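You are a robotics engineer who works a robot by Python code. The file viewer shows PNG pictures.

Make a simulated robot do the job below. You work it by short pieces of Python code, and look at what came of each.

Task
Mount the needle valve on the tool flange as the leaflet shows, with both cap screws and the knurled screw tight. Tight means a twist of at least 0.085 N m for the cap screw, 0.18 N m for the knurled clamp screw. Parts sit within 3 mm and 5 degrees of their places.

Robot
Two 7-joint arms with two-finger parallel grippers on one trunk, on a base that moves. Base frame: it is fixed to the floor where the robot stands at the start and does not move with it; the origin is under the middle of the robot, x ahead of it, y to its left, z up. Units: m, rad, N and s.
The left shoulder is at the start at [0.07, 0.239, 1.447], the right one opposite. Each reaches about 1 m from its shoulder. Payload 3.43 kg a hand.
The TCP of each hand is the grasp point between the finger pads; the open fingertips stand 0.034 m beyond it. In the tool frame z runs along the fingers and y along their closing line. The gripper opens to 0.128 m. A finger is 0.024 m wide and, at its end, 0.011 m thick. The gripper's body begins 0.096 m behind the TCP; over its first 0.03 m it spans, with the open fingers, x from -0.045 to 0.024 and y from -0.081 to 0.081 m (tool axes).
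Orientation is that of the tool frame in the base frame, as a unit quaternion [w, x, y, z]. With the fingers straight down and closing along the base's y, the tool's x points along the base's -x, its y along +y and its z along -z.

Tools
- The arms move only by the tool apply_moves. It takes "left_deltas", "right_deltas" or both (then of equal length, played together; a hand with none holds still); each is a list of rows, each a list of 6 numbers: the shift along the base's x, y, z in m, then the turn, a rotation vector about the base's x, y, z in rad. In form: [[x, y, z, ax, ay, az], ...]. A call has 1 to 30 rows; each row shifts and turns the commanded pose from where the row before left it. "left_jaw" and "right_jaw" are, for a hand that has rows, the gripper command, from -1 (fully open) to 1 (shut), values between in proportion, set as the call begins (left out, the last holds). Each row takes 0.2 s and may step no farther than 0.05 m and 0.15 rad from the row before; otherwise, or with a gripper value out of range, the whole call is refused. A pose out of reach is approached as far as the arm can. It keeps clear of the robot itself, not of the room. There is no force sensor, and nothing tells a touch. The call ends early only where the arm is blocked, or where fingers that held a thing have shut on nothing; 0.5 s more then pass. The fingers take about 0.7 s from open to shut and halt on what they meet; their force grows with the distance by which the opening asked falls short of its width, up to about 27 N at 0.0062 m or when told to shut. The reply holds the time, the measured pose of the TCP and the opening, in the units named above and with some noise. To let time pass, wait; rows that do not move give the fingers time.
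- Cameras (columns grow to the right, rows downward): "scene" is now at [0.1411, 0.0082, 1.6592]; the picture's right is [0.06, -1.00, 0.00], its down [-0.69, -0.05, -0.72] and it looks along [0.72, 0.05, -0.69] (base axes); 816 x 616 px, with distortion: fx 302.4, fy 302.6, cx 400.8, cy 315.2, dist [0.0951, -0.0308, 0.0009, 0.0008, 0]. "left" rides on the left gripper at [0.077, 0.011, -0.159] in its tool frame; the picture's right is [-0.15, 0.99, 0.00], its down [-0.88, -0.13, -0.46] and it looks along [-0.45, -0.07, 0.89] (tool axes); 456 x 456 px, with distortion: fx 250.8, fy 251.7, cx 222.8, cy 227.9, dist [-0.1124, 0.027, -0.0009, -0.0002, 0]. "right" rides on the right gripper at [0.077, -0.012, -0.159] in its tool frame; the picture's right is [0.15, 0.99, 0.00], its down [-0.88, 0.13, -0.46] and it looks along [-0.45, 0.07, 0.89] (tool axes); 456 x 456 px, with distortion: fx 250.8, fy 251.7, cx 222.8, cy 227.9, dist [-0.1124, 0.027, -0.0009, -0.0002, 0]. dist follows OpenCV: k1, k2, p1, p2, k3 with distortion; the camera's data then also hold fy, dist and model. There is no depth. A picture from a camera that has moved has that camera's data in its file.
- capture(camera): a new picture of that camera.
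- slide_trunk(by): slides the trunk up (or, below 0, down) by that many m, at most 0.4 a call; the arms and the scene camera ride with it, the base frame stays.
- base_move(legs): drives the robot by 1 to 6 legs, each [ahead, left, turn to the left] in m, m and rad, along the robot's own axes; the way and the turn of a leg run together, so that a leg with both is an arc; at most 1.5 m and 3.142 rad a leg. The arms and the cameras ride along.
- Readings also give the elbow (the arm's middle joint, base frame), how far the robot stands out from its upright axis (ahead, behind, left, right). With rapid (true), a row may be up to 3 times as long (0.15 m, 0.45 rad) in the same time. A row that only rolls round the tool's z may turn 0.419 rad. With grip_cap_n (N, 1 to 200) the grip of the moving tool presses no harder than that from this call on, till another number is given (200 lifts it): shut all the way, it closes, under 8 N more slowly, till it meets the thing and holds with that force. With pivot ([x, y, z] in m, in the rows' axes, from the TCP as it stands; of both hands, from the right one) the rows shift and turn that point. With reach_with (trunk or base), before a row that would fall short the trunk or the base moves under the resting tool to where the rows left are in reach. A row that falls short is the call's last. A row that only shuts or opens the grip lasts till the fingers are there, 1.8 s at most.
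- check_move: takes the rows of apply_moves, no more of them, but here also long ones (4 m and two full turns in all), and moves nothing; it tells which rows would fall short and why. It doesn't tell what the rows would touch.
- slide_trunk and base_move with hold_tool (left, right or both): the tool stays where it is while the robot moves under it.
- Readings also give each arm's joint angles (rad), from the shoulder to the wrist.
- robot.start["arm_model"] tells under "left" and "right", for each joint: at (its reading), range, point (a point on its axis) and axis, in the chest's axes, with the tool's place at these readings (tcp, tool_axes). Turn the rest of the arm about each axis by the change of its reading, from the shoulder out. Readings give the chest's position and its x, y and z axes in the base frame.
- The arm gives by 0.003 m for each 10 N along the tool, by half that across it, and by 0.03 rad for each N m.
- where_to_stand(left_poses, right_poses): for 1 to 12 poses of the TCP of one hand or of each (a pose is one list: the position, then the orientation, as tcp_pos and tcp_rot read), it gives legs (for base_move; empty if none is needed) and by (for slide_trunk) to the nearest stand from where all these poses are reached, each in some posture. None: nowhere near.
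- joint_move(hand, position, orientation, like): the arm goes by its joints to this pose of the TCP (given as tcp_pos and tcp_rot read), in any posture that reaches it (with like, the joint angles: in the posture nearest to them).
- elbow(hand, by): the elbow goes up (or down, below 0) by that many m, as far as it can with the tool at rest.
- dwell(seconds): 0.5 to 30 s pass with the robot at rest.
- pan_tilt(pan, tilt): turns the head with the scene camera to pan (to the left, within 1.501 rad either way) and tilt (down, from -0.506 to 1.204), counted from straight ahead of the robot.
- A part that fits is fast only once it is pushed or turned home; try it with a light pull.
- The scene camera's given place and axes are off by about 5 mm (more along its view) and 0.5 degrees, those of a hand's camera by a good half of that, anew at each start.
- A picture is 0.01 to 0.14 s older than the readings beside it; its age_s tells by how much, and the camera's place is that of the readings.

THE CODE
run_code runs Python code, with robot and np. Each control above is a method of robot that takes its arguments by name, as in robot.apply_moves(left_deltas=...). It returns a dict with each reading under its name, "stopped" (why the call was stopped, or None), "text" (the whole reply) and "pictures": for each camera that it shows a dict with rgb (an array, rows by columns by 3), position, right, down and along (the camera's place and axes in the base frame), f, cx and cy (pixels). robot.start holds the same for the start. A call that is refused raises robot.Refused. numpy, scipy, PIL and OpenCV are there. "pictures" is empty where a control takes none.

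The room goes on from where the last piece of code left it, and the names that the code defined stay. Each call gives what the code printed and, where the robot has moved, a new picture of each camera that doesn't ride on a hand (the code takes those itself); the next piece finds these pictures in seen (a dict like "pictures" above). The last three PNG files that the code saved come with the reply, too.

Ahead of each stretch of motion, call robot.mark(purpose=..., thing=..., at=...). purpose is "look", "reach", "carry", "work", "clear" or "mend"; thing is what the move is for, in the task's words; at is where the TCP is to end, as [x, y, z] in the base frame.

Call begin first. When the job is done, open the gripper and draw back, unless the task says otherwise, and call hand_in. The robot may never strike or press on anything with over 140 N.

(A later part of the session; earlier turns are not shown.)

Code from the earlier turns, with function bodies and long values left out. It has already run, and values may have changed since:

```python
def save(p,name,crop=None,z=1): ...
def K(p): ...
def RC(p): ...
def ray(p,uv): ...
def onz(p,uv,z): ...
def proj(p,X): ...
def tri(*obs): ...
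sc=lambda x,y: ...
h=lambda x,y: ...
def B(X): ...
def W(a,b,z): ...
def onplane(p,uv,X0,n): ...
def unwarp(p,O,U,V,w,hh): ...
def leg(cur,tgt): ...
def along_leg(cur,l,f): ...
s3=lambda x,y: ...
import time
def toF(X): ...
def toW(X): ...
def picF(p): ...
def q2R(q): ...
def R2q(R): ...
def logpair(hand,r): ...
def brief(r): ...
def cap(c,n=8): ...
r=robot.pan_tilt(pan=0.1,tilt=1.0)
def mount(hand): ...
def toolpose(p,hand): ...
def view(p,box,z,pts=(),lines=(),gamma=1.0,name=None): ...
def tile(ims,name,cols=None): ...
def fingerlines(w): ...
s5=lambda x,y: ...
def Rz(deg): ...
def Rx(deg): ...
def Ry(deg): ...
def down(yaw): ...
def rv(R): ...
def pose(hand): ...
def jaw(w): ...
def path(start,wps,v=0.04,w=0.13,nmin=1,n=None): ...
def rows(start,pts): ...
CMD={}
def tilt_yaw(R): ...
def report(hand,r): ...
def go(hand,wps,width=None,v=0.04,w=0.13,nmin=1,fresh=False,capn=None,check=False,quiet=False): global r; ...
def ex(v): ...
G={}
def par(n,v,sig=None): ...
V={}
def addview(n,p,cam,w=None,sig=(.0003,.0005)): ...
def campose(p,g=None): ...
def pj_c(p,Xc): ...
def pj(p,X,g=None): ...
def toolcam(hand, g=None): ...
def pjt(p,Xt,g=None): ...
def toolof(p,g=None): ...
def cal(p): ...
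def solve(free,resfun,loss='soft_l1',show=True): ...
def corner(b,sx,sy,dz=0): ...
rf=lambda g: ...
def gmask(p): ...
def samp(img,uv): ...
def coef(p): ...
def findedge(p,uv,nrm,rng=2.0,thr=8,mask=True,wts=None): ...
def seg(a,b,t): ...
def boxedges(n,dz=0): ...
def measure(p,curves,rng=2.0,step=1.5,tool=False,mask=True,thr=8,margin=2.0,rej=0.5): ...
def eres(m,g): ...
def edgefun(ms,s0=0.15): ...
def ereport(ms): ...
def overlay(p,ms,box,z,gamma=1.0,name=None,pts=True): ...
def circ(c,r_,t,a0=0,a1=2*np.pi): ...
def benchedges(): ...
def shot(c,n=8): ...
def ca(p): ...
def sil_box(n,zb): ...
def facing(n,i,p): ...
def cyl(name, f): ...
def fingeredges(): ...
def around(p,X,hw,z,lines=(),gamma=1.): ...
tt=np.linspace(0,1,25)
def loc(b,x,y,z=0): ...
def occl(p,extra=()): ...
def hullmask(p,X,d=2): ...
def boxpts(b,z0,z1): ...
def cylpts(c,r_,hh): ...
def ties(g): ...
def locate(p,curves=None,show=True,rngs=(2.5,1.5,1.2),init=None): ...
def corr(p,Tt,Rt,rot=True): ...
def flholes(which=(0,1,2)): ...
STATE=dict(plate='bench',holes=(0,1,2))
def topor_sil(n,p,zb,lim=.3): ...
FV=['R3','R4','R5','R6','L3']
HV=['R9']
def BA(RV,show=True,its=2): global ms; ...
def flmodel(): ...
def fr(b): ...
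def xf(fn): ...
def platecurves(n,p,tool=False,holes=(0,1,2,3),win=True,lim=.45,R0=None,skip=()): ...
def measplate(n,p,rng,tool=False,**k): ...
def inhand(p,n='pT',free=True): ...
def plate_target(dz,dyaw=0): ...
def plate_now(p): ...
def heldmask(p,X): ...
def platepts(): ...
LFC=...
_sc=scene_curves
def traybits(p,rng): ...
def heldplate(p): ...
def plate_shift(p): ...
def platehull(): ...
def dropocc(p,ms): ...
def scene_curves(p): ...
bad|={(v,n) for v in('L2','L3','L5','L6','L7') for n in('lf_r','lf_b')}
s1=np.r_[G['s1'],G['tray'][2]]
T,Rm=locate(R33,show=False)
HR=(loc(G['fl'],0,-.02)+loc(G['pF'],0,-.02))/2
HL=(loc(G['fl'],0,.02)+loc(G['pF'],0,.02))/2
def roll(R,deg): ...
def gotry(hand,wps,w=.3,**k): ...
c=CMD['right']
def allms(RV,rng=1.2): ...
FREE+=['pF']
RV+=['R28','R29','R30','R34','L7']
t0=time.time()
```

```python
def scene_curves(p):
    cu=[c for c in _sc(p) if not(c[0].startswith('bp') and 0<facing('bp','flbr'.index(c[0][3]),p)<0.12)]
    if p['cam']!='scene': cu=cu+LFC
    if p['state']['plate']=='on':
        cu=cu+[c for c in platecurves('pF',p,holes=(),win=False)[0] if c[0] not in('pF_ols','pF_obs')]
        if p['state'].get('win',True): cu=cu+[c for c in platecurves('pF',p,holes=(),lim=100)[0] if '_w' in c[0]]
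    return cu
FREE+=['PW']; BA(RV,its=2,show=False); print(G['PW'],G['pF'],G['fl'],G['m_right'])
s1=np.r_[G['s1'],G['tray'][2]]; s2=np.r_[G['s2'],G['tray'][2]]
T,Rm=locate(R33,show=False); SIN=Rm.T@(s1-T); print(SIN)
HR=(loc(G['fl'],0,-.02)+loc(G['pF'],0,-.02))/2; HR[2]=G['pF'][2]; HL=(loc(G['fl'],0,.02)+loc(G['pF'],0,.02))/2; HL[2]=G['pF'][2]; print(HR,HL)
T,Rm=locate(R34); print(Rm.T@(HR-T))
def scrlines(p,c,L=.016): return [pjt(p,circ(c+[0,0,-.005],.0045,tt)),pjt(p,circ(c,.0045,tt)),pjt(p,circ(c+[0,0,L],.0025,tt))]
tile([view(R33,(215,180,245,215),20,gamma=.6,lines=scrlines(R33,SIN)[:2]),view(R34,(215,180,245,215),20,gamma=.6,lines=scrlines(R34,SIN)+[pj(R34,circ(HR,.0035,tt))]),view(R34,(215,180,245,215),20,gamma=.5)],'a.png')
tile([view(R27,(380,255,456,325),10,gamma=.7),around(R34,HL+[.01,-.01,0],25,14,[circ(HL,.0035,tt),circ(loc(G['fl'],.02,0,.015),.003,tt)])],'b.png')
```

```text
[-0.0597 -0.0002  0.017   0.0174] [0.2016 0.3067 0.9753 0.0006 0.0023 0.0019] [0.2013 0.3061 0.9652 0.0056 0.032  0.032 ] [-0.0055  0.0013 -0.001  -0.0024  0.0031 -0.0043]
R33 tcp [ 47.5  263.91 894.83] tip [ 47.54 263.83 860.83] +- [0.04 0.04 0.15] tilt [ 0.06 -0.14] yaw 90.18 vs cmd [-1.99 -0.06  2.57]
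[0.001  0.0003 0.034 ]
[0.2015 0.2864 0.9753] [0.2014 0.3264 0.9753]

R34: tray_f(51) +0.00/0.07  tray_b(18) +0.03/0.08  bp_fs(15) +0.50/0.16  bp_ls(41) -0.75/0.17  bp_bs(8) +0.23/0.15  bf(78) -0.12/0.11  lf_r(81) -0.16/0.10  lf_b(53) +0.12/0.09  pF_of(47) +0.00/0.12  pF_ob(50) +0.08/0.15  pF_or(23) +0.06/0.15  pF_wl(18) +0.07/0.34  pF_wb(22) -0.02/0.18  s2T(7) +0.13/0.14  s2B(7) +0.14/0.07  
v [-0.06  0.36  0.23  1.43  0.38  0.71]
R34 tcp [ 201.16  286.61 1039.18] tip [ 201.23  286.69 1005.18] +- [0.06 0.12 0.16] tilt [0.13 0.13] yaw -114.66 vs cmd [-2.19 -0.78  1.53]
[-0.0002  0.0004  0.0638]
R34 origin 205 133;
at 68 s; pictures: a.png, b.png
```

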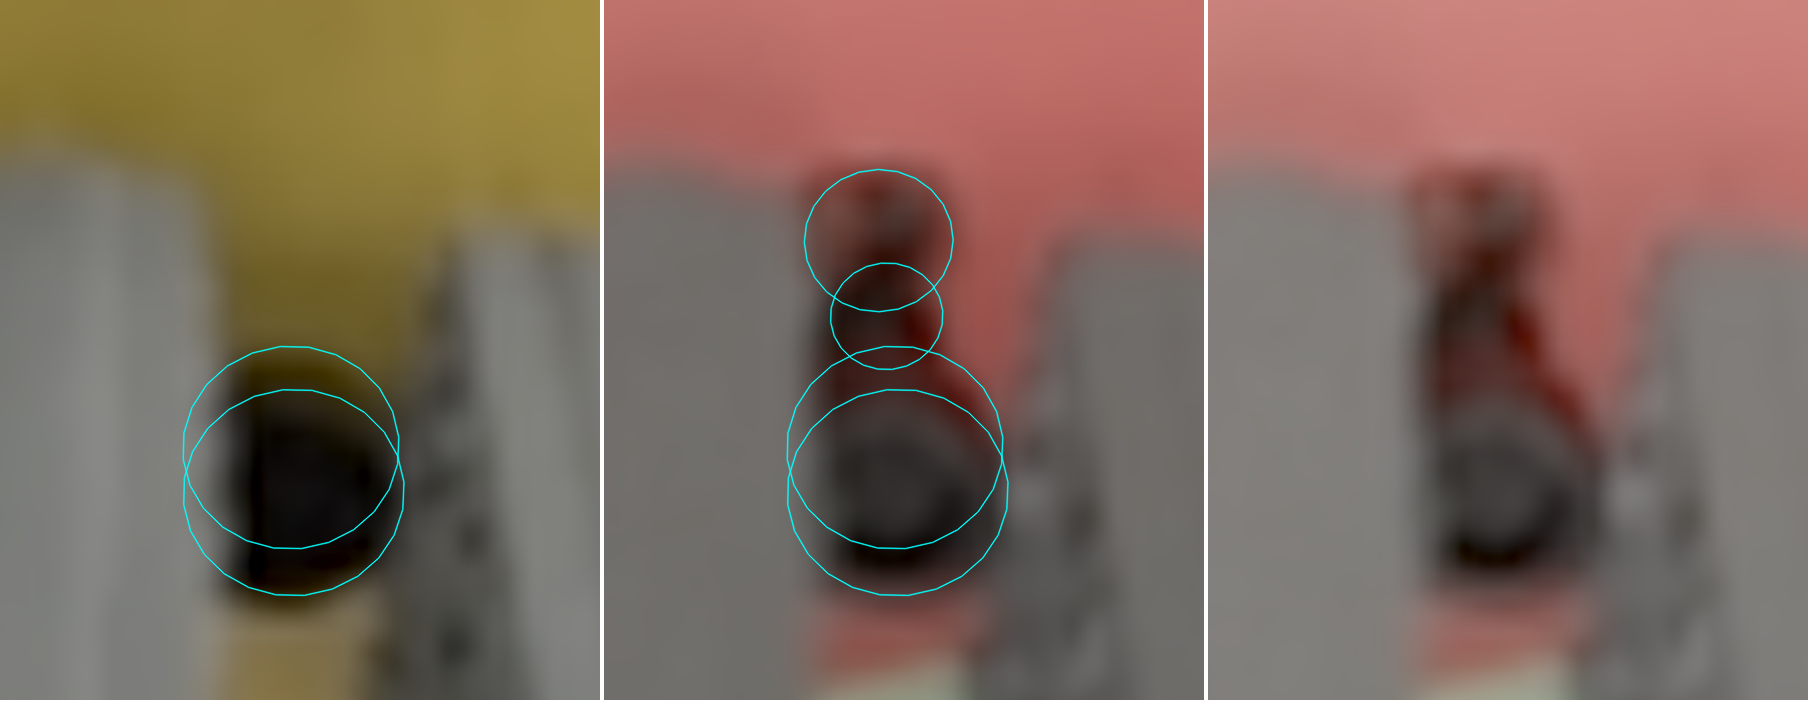

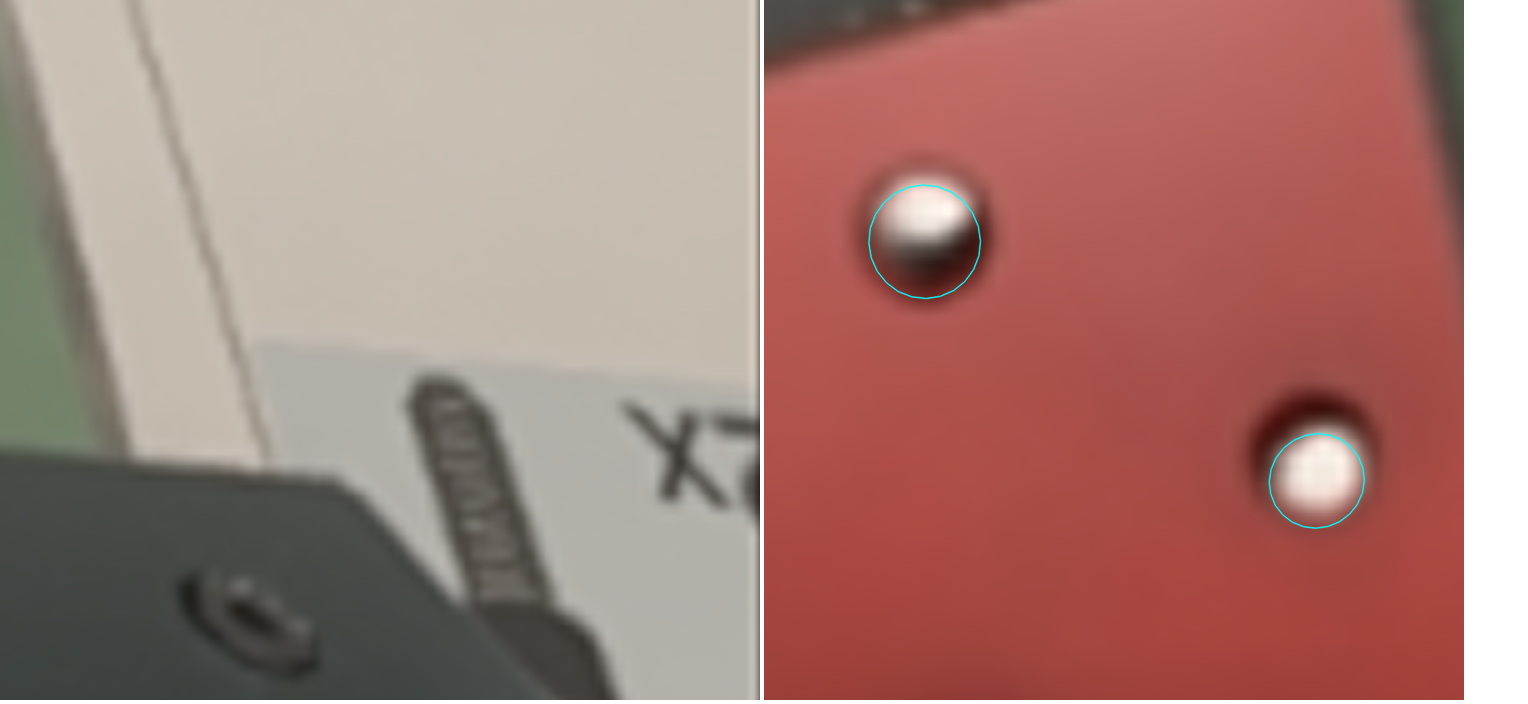

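```python
bad|={('R34','bp_ls')}
SIN=np.array([.0011,.0002,.034])
def scr_t(H,hh,R): return H+[0,0,hh]-R@SIN,R
def scr_now(p,H): T,Rm=toolof(p); d=T+Rm@SIN-H; print('head off',np.round(d*1e3,2)); return d
Rt=down(245.3)
go('right',[corr(R34,*scr_t(HR+[0,.0002,0],.021,Rt),rot=False),corr(R34,*scr_t(HR+[0,.0002,0],.0165,Rt),rot=False)],v=.006); shot('right'); locate(R35,show=False); scr_now(R35,HR)
tile([view(R35,(215,180,245,215),20,gamma=.6,lines=scrlines(R35,SIN)+[pj(R35,circ(HR,.0035,tt))]),view(R35,(215,180,245,215),20,gamma=.5)],'a.png')
```

```text
right t=69.3 stop=None T=[0.2026 0.2858 1.0247] err_mm=[-0.47 -0.66  0.41] rot_mrad=[-3.2  1.1  4.1] w=0.0089 q=[1.794, 0.066, -1.874, 1.726, 1.751, -1.253, -2.683] elb=[ 0.17 -0.04  1.36]
shot R35
R35 tcp [ 202.03  285.53 1025.84] tip [202.07 285.58 991.84] +- [0.06 0.1  0.14] tilt [0.06 0.08] yaw -114.53 vs cmd [-1.06 -0.92  1.54]
head off [ 1.16  0.11 16.51]
at 69 s; pictures: scene, a.png
```

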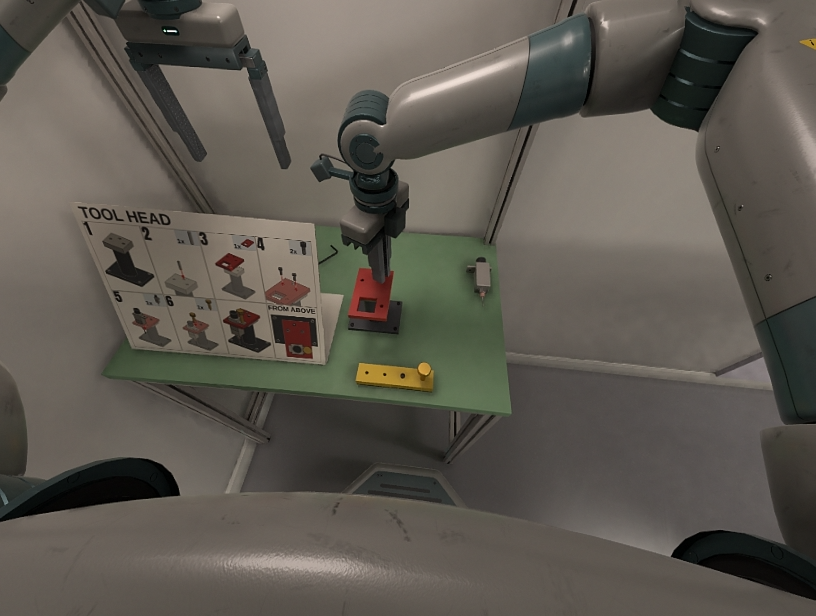

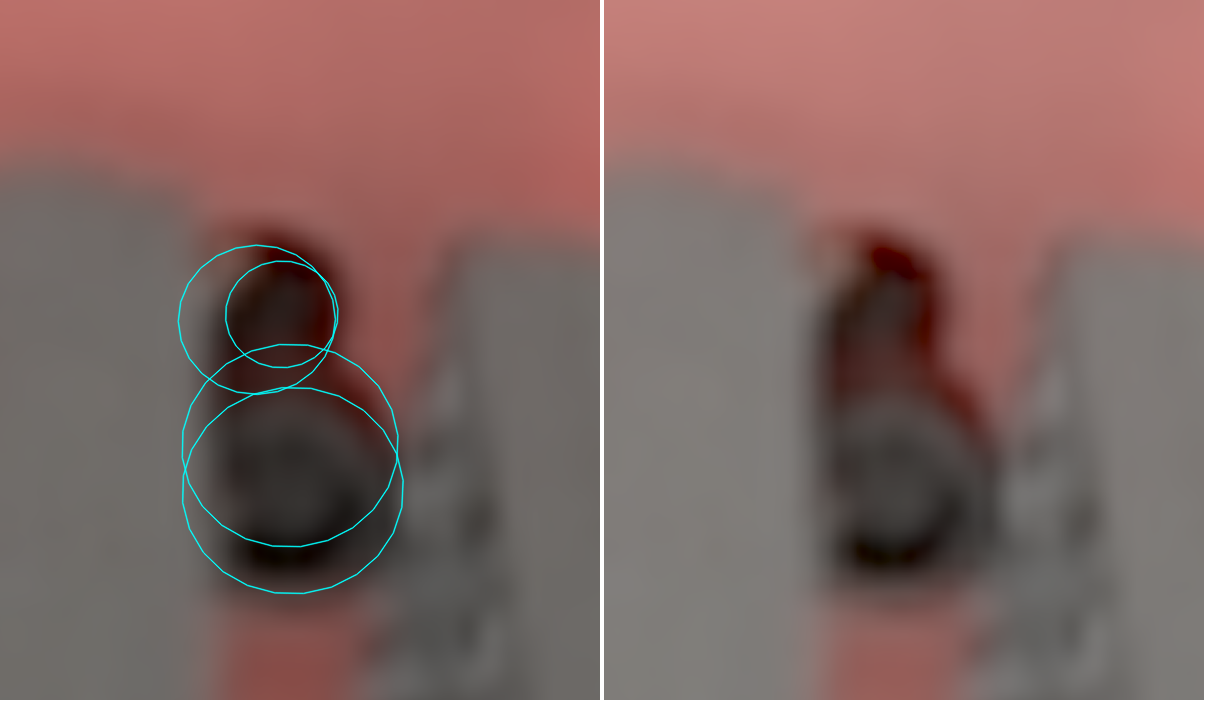

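```python
go('right',[corr(R35,*scr_t(HR+[0,.0002,0],.016,Rt),rot=False),corr(R35,*scr_t(HR+[0,.0002,0],.0125,Rt),rot=False)],v=.002); shot('right'); locate(R36,show=False); scr_now(R36,HR)
tile([view(R36,(215,180,245,215),20,gamma=.6,lines=scrlines(R36,SIN)+[pj(R36,circ(HR,.0035,tt))]),view(R36,(215,180,245,215),20,gamma=.5)],'a.png')
```

```text
right t=70.5 stop=None T=[0.2012 0.2864 1.0188] err_mm=[-0.75 -0.22 -1.5 ] rot_mrad=[-1.4  0.3  1.7] w=0.0089 q=[1.787, 0.063, -1.878, 1.728, 1.742, -1.25, -2.676] elb=[ 0.18 -0.04  1.36]
shot R36
R36 tcp [ 200.63  286.47 1021.2 ] tip [200.62 286.56 987.2 ] +- [0.06 0.11 0.15] tilt [-0.01  0.14] yaw -114.57 vs cmd [-1.33 -0.11  0.91]
head off [-0.28  1.09 11.87]
at 70 s; pictures: scene, a.png
```

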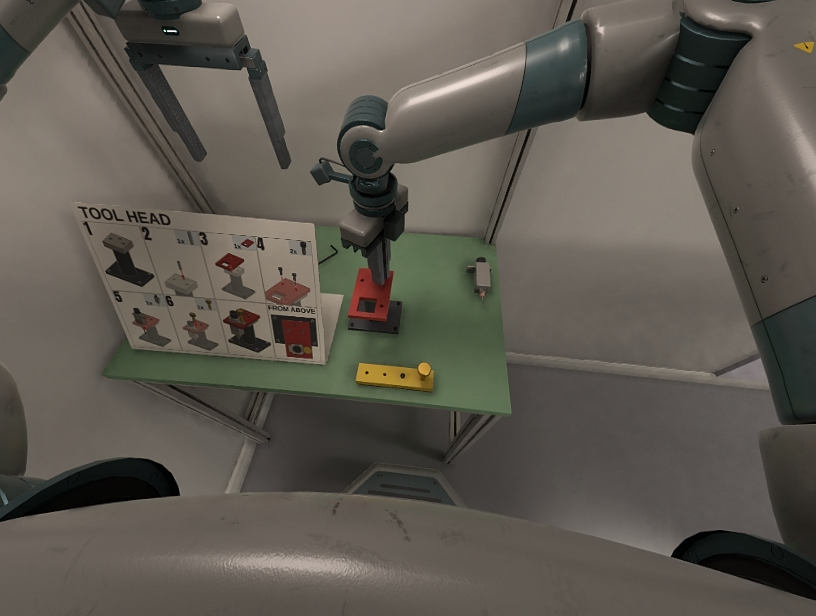

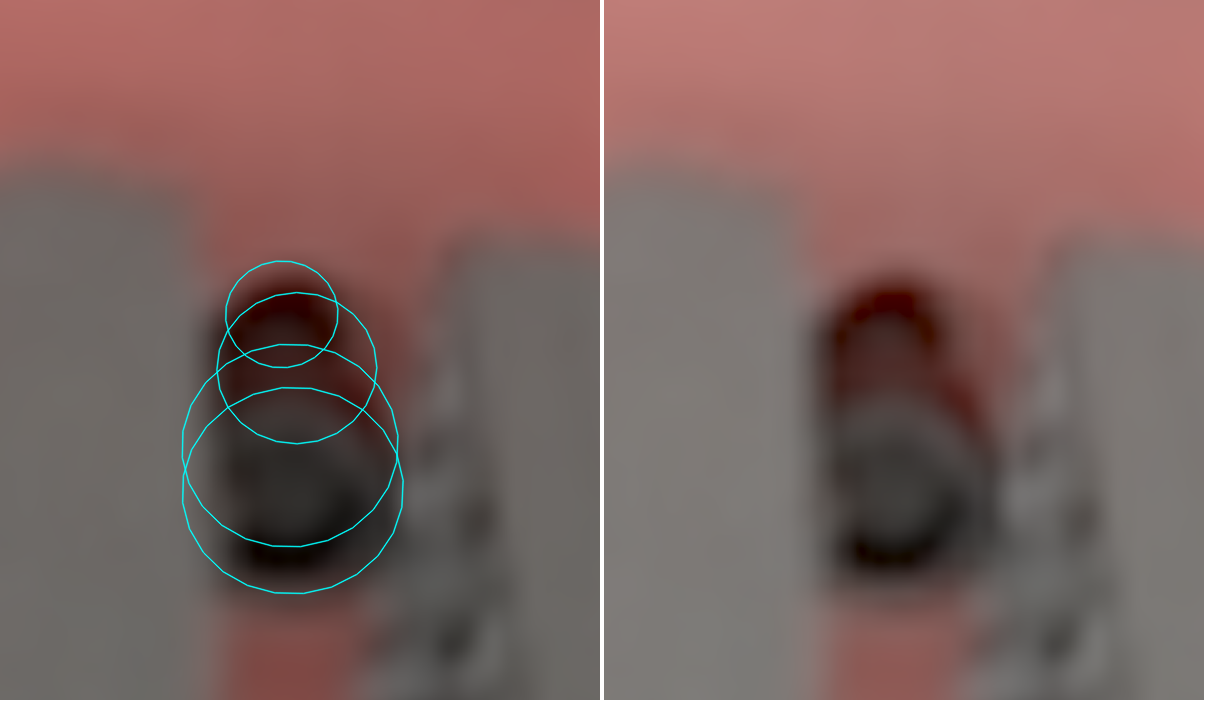

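```python
ereport(R35['ms']);ereport(R36['ms'])
go('right',[corr(R36,*scr_t(HR+[0,.0001,0],.007,Rt),rot=False)],v=.003); shot('right'); locate(R37); scr_now(R37,HR)
tile([view(R37,(215,180,245,215),20,gamma=.6,lines=scrlines(R37,SIN)+[pj(R37,circ(HR,.0035,tt))]),view(R37,(215,180,245,215),20,gamma=.5)],'a.png')
```

```text
R35: tray_f(53) -0.00/0.08  tray_b(17) +0.01/0.07  bp_fs(15) +0.48/0.09  bp_ls(42) -0.75/0.13  bp_bs(10) +0.24/0.20  bf(72) -0.13/0.11  lf_r(85) -0.14/0.10  lf_b(54) +0.14/0.08  pF_of(50) +0.00/0.09  pF_ob(51) +0.11/0.15  pF_or(26) +0.01/0.12  pF_wl(20) +0.02/0.34  pF_wb(23) -0.03/0.11  s2T(8) +0.17/0.13  s2B(8) +0.15/0.08  

R36: tray_f(53) +0.01/0.09  tray_b(19) +0.01/0.06  bp_fs(16) +0.45/0.11  bp_ls(41) -0.78/0.13  bp_bs(8) +0.32/0.14  bf(72) -0.07/0.13  lf_r(86) -0.12/0.11  lf_b(55) +0.12/0.08  pF_of(51) -0.00/0.08  pF_ob(52) +0.05/0.12  pF_or(25) -0.02/0.12  pF_wl(22) -0.03/0.32  pF_wb(23) -0.01/0.14  s2T(8) +0.19/0.13  
right t=71.9 stop=None T=[0.2007 0.2853 1.0159] err_mm=[-1.58 -0.38  0.44] rot_mrad=[-1.2 -0.6  1.5] w=0.0089 q=[1.78, 0.065, -1.883, 1.731, 1.731, -1.244, -2.67] elb=[ 0.17 -0.04  1.36]
shot R37

R37: tray_f(53) +0.00/0.10  tray_b(16) +0.01/0.07  bp_fs(16) +0.47/0.11  bp_ls(42) -0.78/0.14  bp_bs(6) +0.35/0.10  bf(70) -0.05/0.13  lf_r(87) -0.13/0.12  lf_b(55) +0.07/0.08  pF_of(52) +0.01/0.10  pF_ob(53) +0.05/0.08  pF_or(26) +0.01/0.12  pF_wl(21) +0.01/0.34  pF_wb(19) -0.03/0.05  s2T(8) +0.22/0.07  
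v [ 0.43 -0.3  -0.09 -0.67  0.17 -1.9 ]
R37 tcp [ 200.81  285.47 1015.73] tip [200.86 285.57 981.73] +- [0.05 0.1  0.14] tilt [0.09 0.16] yaw -114.58 vs cmd [-1.43 -0.2   0.31]
head off [-0.05  0.1   6.41]
at 72 s; pictures: scene, a.png
```

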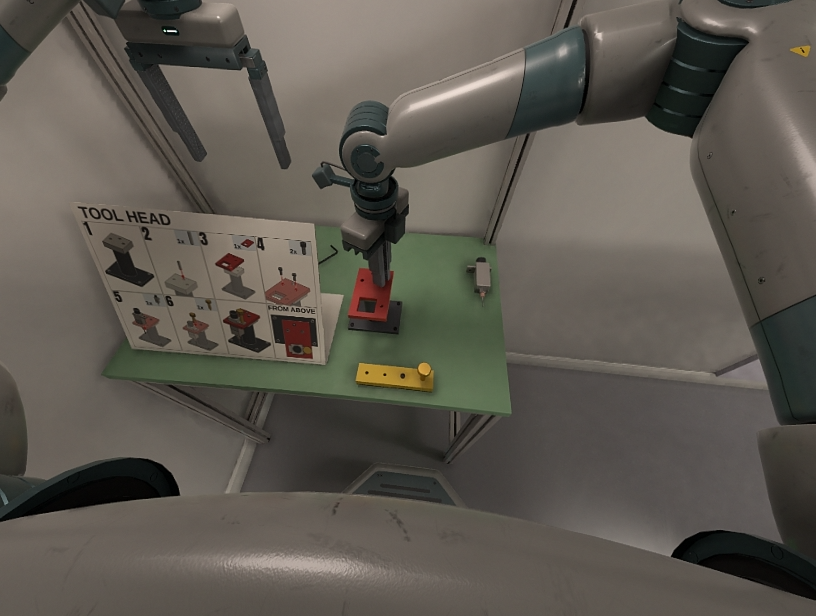

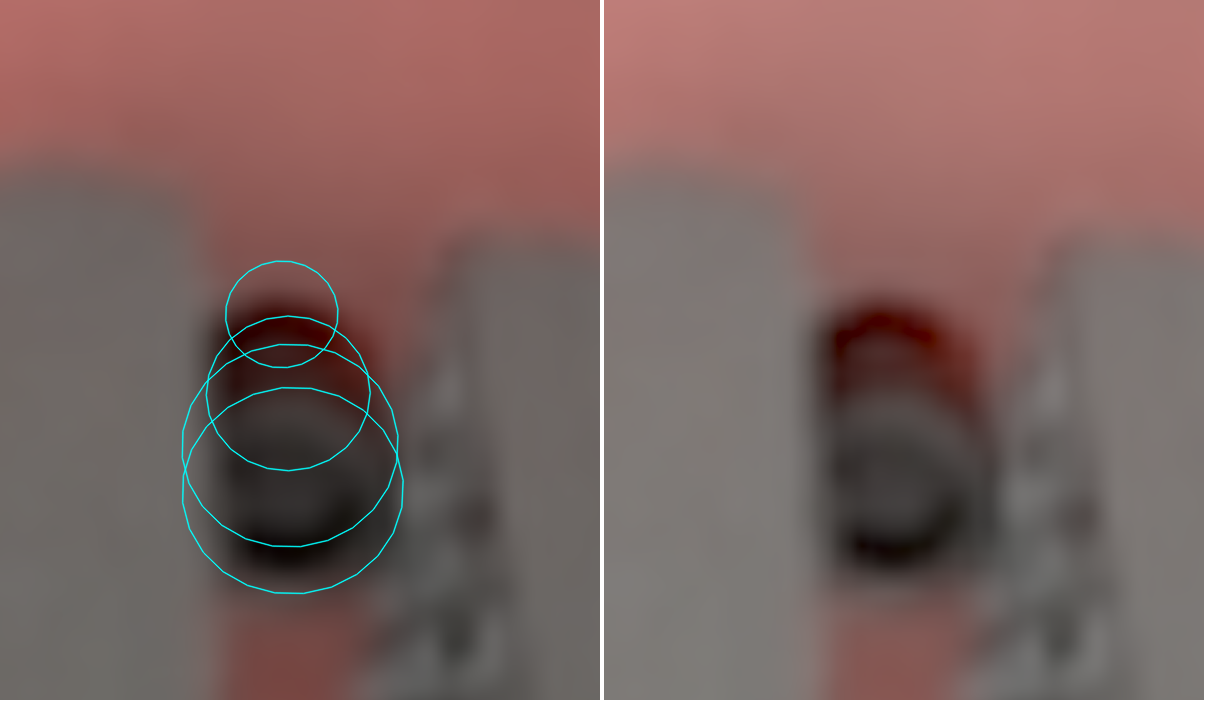

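```python
go('right',[(CMD['right'][0]+[0,0,-.003],None)],v=.002); shot('right'); locate(R38,show=False); scr_now(R38,HR)
def headedge(p): 
    pr=p['img'][205:214,228:232,0].mean(1); print(p['name'],np.round(pr).astype(int))
for p in(R35,R36,R37,R38): headedge(p)
```

```text
right t=72.7 stop=None T=[0.2008 0.2867 1.0146] err_mm=[-1.43  1.05  2.2 ] rot_mrad=[-1.5 -3.1  2.7] w=0.009 q=[1.778, 0.066, -1.883, 1.733, 1.728, -1.243, -2.669] elb=[ 0.17 -0.04  1.36]
shot R38
R38 tcp [ 200.8   285.51 1015.77] tip [200.91 285.62 981.77] +- [0.05 0.1  0.14] tilt [0.18 0.19] yaw -114.53 vs cmd [-1.43 -0.17  3.35]
head off [-0.    0.15  6.45]
R35 [16  9  3 11 35 55 79 86 86]
R36 [13  8  3 10 33 52 72 77 77]
R37 [15  7  3 14 37 51 64 69 69]
R38 [14  7  3 14 36 50 62 67 68]
at 73 s; pictures: scene
```

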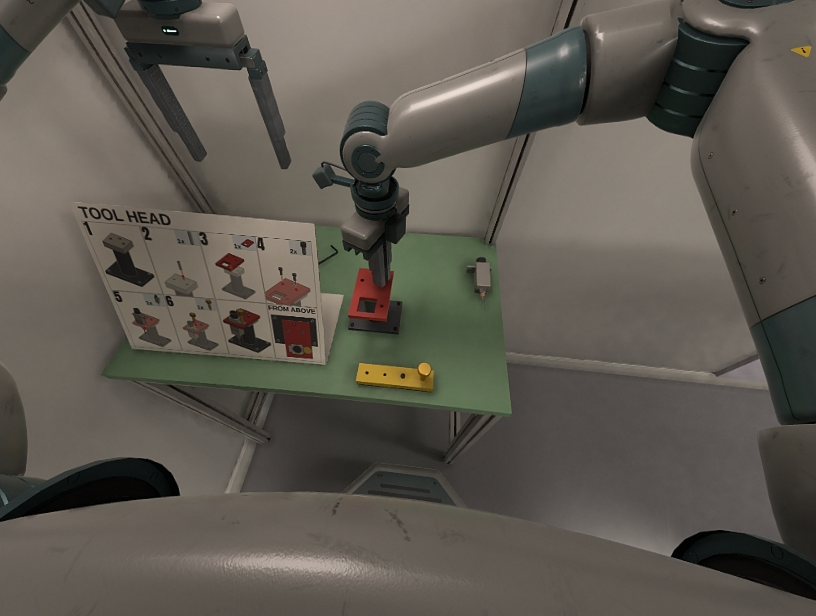

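```python
def twist(hand,deg,dz=0.,piv=None,step=.4,dxy=(0,0),width=None,capn=None):
    global r
    p0,R0_=CMD[hand]; n=int(np.ceil(abs(np.radians(deg))/step+.8)); wt=np.ones(n)
    if n>2: wt[0]=wt[-1]=.6
    fs=np.cumsum(wt)/wt.sum(); piv=np.zeros(3) if piv is None else np.array(piv); pts=[]
    for f in fs:
        R=roll(R0_,deg*f); pts.append((p0+R0_@piv-R@piv+f*np.array([dxy[0],dxy[1],dz]),R))
    rr=rows((p0,R0_),pts)
    for i in range(0,len(rr),30):
        kw={hand+'_deltas':rr[i:i+30]}
        if width is not None: kw[hand+'_jaw']=jaw(width)
        if capn: kw['grip_cap_n']=capn
        r=robot.apply_moves(**kw)
        if r['stopped']: print(r['text']); break
    CMD[hand]=pts[-1]; o=report(hand,r)
    if r['stopped']: CMD.pop(hand)
    return o
robot.mark(purpose="work",thing="cap screw",at=list(toW(HR+[0,0,.036])))
try: twist('right',-155,dz=.0008,piv=SIN,step=.3)
except robot.Refused as e:
    print(e); twist('right',-155,dz=.0008,piv=SIN,step=.145)
shot('right'); locate(R39); scr_now(R39,HR); headedge(R39)
save(R39,'b.png',z=2)
tile([view(R39,(215,180,245,215),20,gamma=.6,lines=scrlines(R39,SIN)+[pj(R39,circ(HR,.0035,tt))]),view(R39,(215,180,245,215),20,gamma=.5)],'a.png')
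```

```text
right t=75.2 stop=None T=[0.2003 0.2869 1.0131] err_mm=[-2.81 -0.74 -0.15] rot_mrad=[-2.1  3.1  5.2] w=0.0089 q=[1.937, -0.012, -2.087, 1.719, 1.906, -1.028, -0.035] elb=[ 0.15 -0.01  1.41]
shot R39

R39: tray_f(63) +0.02/0.08  tray_l(8) -0.03/0.07  tray_b(69) +0.06/0.11  tray_r(18) -0.00/0.09  bp_fs(20) +0.09/0.11  bp_bs(37) +0.07/0.21  bf(78) -0.11/0.14  lf_b(9) +0.09/0.10  pF_of(46) -0.01/0.06  pF_ob(23) -0.01/0.23  pF_or(63) -0.01/0.12  pF_ors(87) +0.15/0.14  pF_wr(22) -0.15/0.09  s2T(10) +0.03/0.10  s2B(10) +0.10/0.04  
v [-1.12  0.27 -1.04 -0.91  1.91 -2.93]
R39 tcp [ 201.38  287.02 1014.03] tip [201.28 287.11 980.03] +- [0.07 0.06 0.13] tilt [-0.18  0.16] yaw 90.73 vs cmd [-1.69 -0.67  0.8 ]
head off [-0.45 -0.37  4.69]
R39 [ 1  1  4  8 26 63 74 76 77]
at 75 s; pictures: scene, b.png, a.png
```

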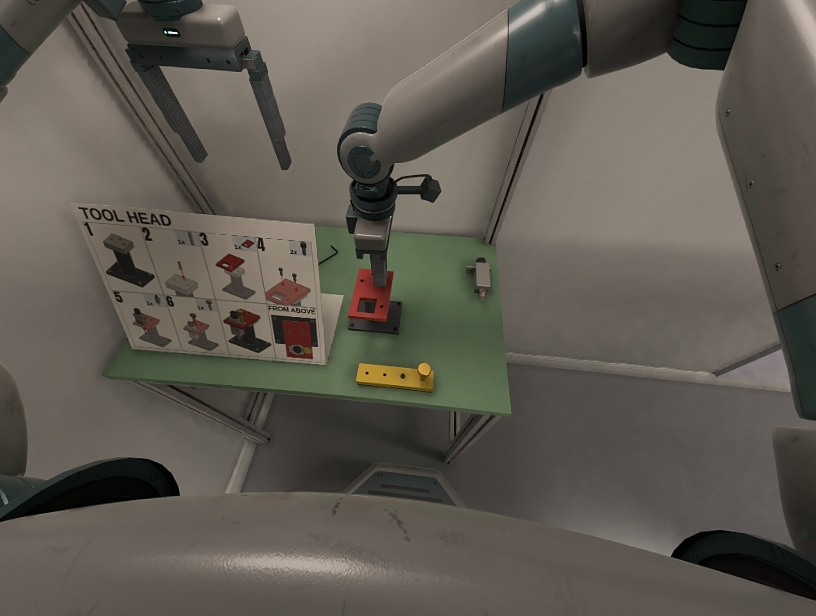

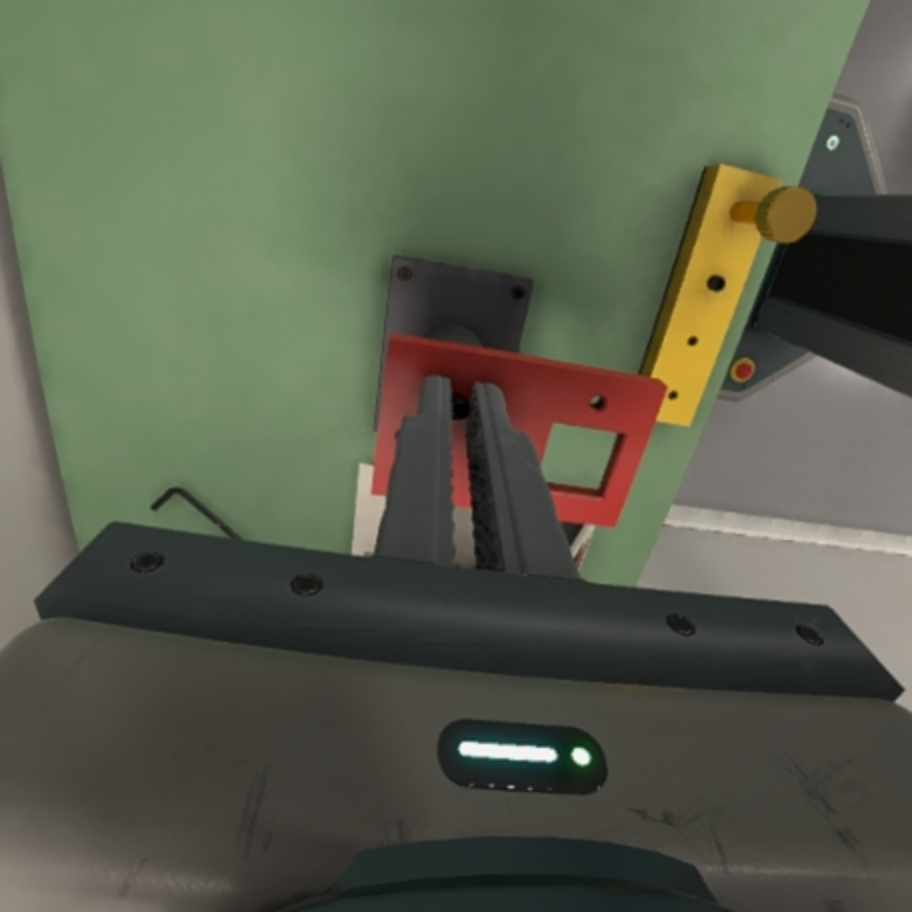

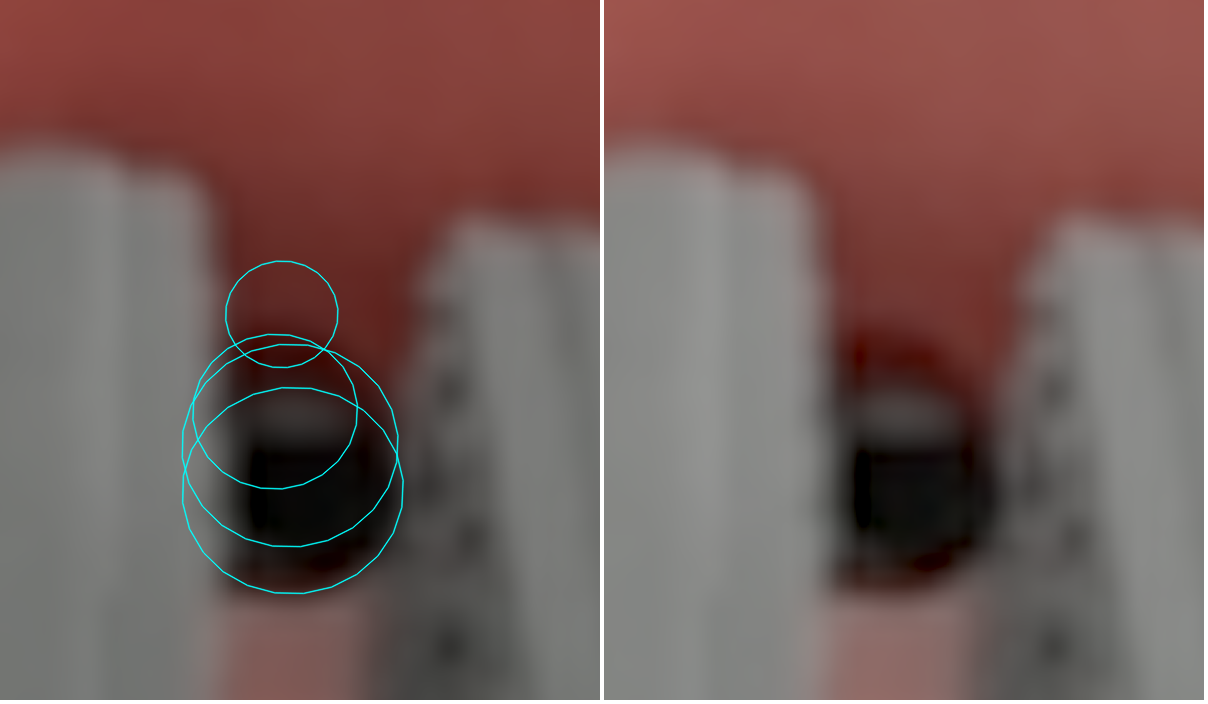

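```python
twist('right',-162,dz=-.0018,piv=SIN,step=.35,dxy=(.0002,.0001))
shot('right'); locate(R40); scr_now(R40,HR); headedge(R40)
save(R40,'b.png',z=2)
def scrview(p,H): tile([view(p,(210,180,250,220),18,gamma=.6,lines=scrlines(p,SIN)[:2]+[pj(p,circ(H,.0035,tt))]),view(p,(210,180,250,220),18,gamma=.5)],'a.png')
scrview(R40,HR)
```

```text
right t=77.6 stop=None T=[0.2022 0.2868 1.0134] err_mm=[-0.98  1.25  1.98] rot_mrad=[2.9 0.7 0.4] w=0.0089 q=[2.108, -0.127, -2.307, 1.728, 2.164, -0.791, 2.651] elb=[0.13 0.04 1.47]
shot R40

R40: tray_f(65) +0.02/0.09  tray_b(79) +0.09/0.12  tray_r(6) -0.03/0.05  bp_fs(8) -0.69/0.13  bp_ls(42) -0.89/0.09  bp_bs(14) +0.09/0.12  bf(91) -0.02/0.12  lf_r(92) -0.05/0.11  lf_b(38) +0.13/0.07  pF_of(60) +0.14/0.07  pF_ob(30) -0.11/0.04  pF_or(47) +0.18/0.11  pF_wl(24) +0.28/0.13  pF_wb(24) +0.75/0.18  s2T(10) +0.10/0.12  s2B(10) +0.13/0.08  
v [-0.85  2.11  0.34  2.66  0.11 -5.44]
R40 tcp [ 201.94  284.92 1013.66] tip [201.86 285.23 979.66] +- [0.06 0.08 0.12] tilt [-0.14  0.52] yaw -71.47 vs cmd [-1.29 -0.67  2.24]
head off [ 0.15 -0.05  4.34]
R40 [14  6  3  8 22 50 60 64 64]
at 78 s; pictures: scene, b.png, a.png
```

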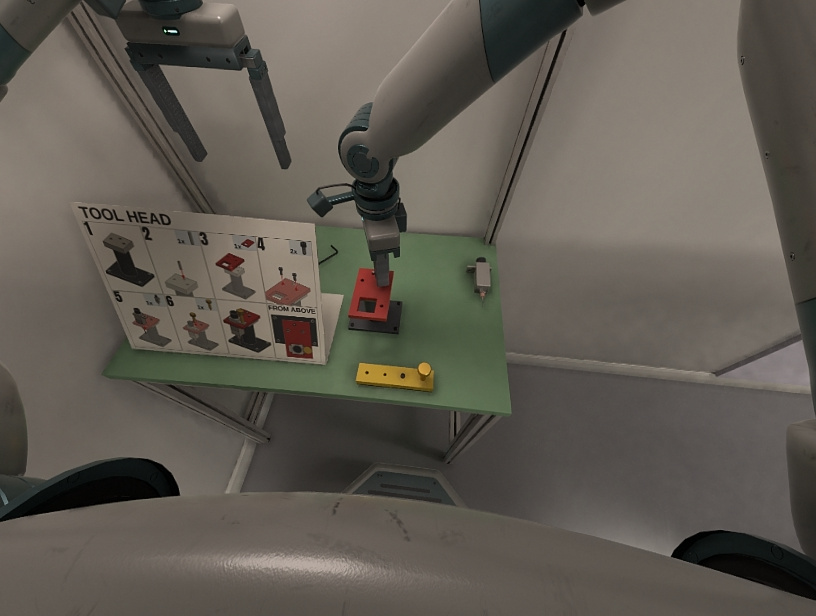

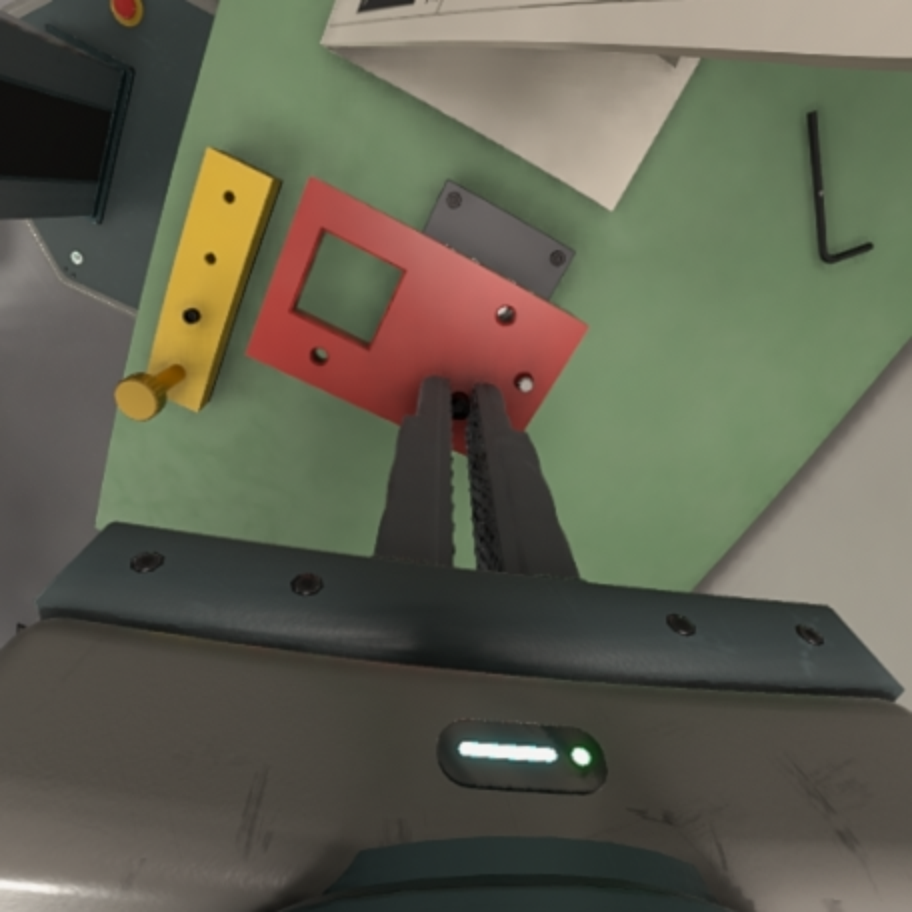

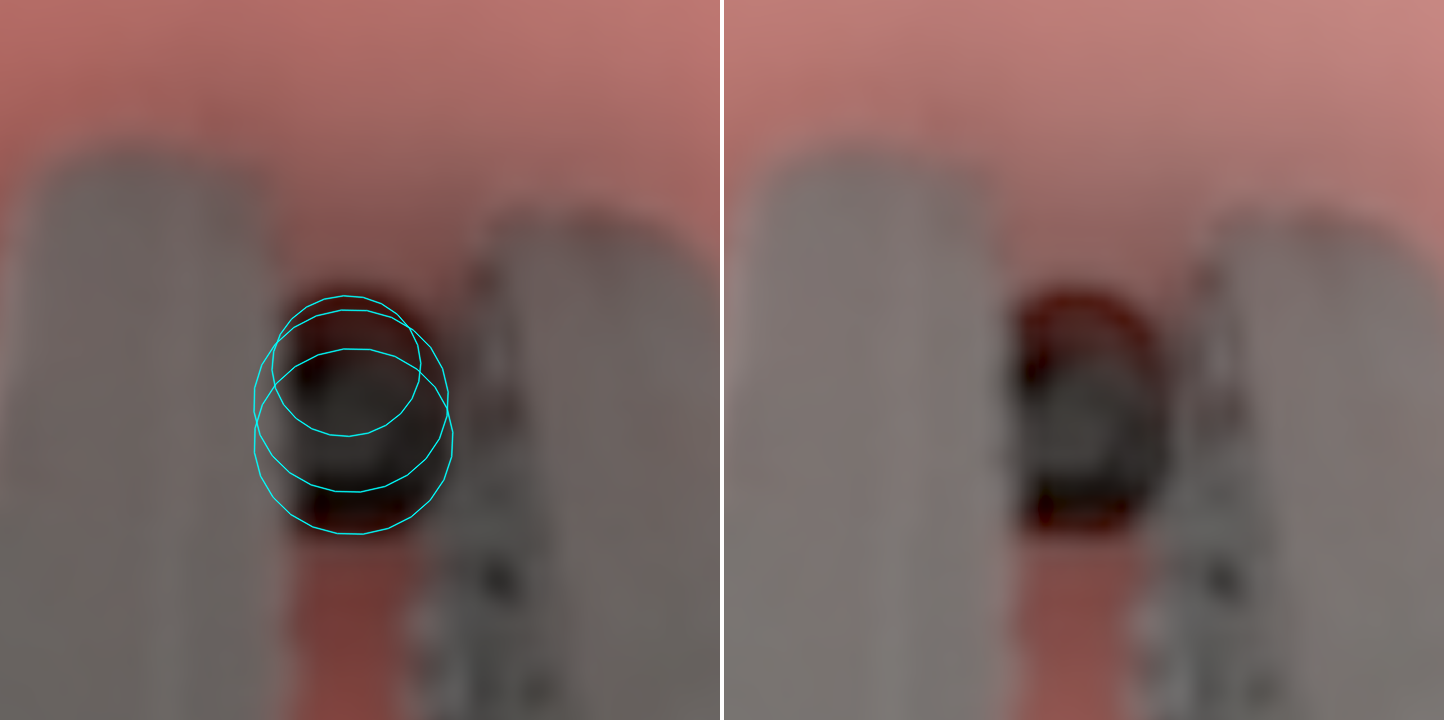

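```python
go('right',[(CMD['right'][0]+[0,0,.0035],None)],v=.002); shot('right'); locate(R41,show=False); scr_now(R41,HR); headedge(R41)
```

```text
right t=78.5 stop=None T=[0.2021 0.2868 1.0135] err_mm=[-1.1   1.17 -1.41] rot_mrad=[2.9 0.4 2.3] w=0.0089 q=[2.112, -0.126, -2.307, 1.733, 2.162, -0.789, 2.655] elb=[0.12 0.03 1.48]
shot R41
R41 tcp [ 201.91  285.12 1013.79] tip [201.83 285.38 979.79] +- [0.06 0.09 0.12] tilt [-0.13  0.45] yaw -71.63 vs cmd [-1.32 -0.47 -1.13]
head off [0.13 0.11 4.47]
R41 [14  6  4  8 21 47 57 61 62]
at 78 s; pictures: scene
```

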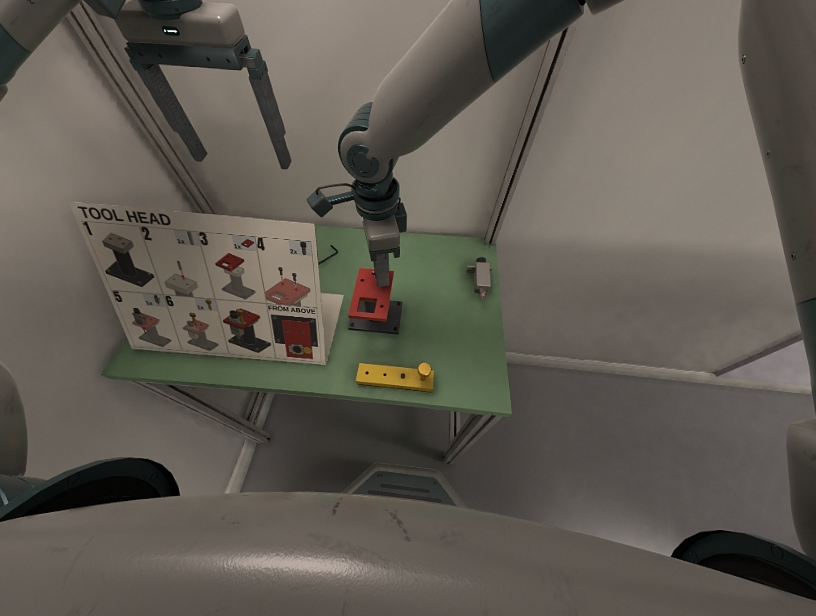

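```python
OFF=np.array([-.0014,-.0005,.0009]); gap=.0044
def stroke(H,gap,back,fwd,wopen=.016,grip=.0006,pitch=.0008,look=True,hand='right',zbase=0.):
    c=CMD[hand]; tgt=H+[0,0,zbase+gap+grip+.034]-OFF
    go(hand,[(np.r_[c[0][:2],min(tgt[2],c[0][2]+.001)],None)],width=wopen)
    d=tgt-CMD[hand][0]; twist(hand,back,dz=d[2],dxy=d[:2],step=.41)
    go(hand,[(None,None)],width=0)
    a=shot(hand,4); Ta,_=locate(a,show=False)
    twist(hand,-fwd,dz=-min(pitch*fwd/360,max(gap,0)),step=.41)
    b=shot(hand,4); Tb,_=locate(b,show=False)
    print('tip gap',round((Ta[2]-.034-H[2])*1e3,2),'->',round((Tb[2]-.034-H[2])*1e3,2)); headedge(a);headedge(b)
    return a,b
a,b=stroke(HR,gap,324,330); gap-=.00073
scrview(b,HR)
```

```text
right t=79.7 stop=None T=[0.2008 0.2855 1.0143] err_mm=[-2.44 -0.13  0.89] rot_mrad=[2.2 1.7 0.9] w=0.0158 q=[2.11, -0.126, -2.306, 1.73, 2.164, -0.792, 2.651] elb=[0.12 0.03 1.48]
right t=83.2 stop=None T=[0.2001 0.2864 1.0155] err_mm=[-2.88 -0.43  2.09] rot_mrad=[-4.4  1.5 -1.7] w=0.0158 q=[1.721, 0.079, -1.817, 1.726, 1.681, -1.316, -2.782] elb=[ 0.18 -0.05  1.33]
right t=83.8 stop=None T=[0.2006 0.2865 1.0154] err_mm=[-2.39 -0.39  1.99] rot_mrad=[-5.4  2.3 -1.4] w=0.0086 q=[1.721, 0.079, -1.817, 1.724, 1.682, -1.318, -2.784] elb=[ 0.18 -0.05  1.33]
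shot R42
R42 tcp [ 201.45  285.97 1014.95] tip [201.39 285.97 980.95] +- [0.05 0.1  0.13] tilt [-0.11 -0.01] yaw -107.72 vs cmd [-1.5  -0.91  1.52]
right t=87.4 stop=None T=[0.2021 0.2855 1.0146] err_mm=[-0.9  -1.37  1.91] rot_mrad=[-0.3 -1.9  2.7] w=0.0086 q=[2.101, -0.124, -2.297, 1.728, 2.145, -0.801, 2.77] elb=[0.13 0.04 1.47]
shot R43
R43 tcp [ 201.77  285.53 1013.64] tip [201.79 285.71 979.64] +- [0.05 0.09 0.12] tilt [0.03 0.31] yaw -77.4 vs cmd [-1.18 -1.36  0.95]
tip gap 5.62 -> 4.31
R42 [14 10  9 16 30 49 57 61 64]
R43 [10  8  7  8 20 44 58 62 63]
at 87 s; pictures: scene, a.png
```

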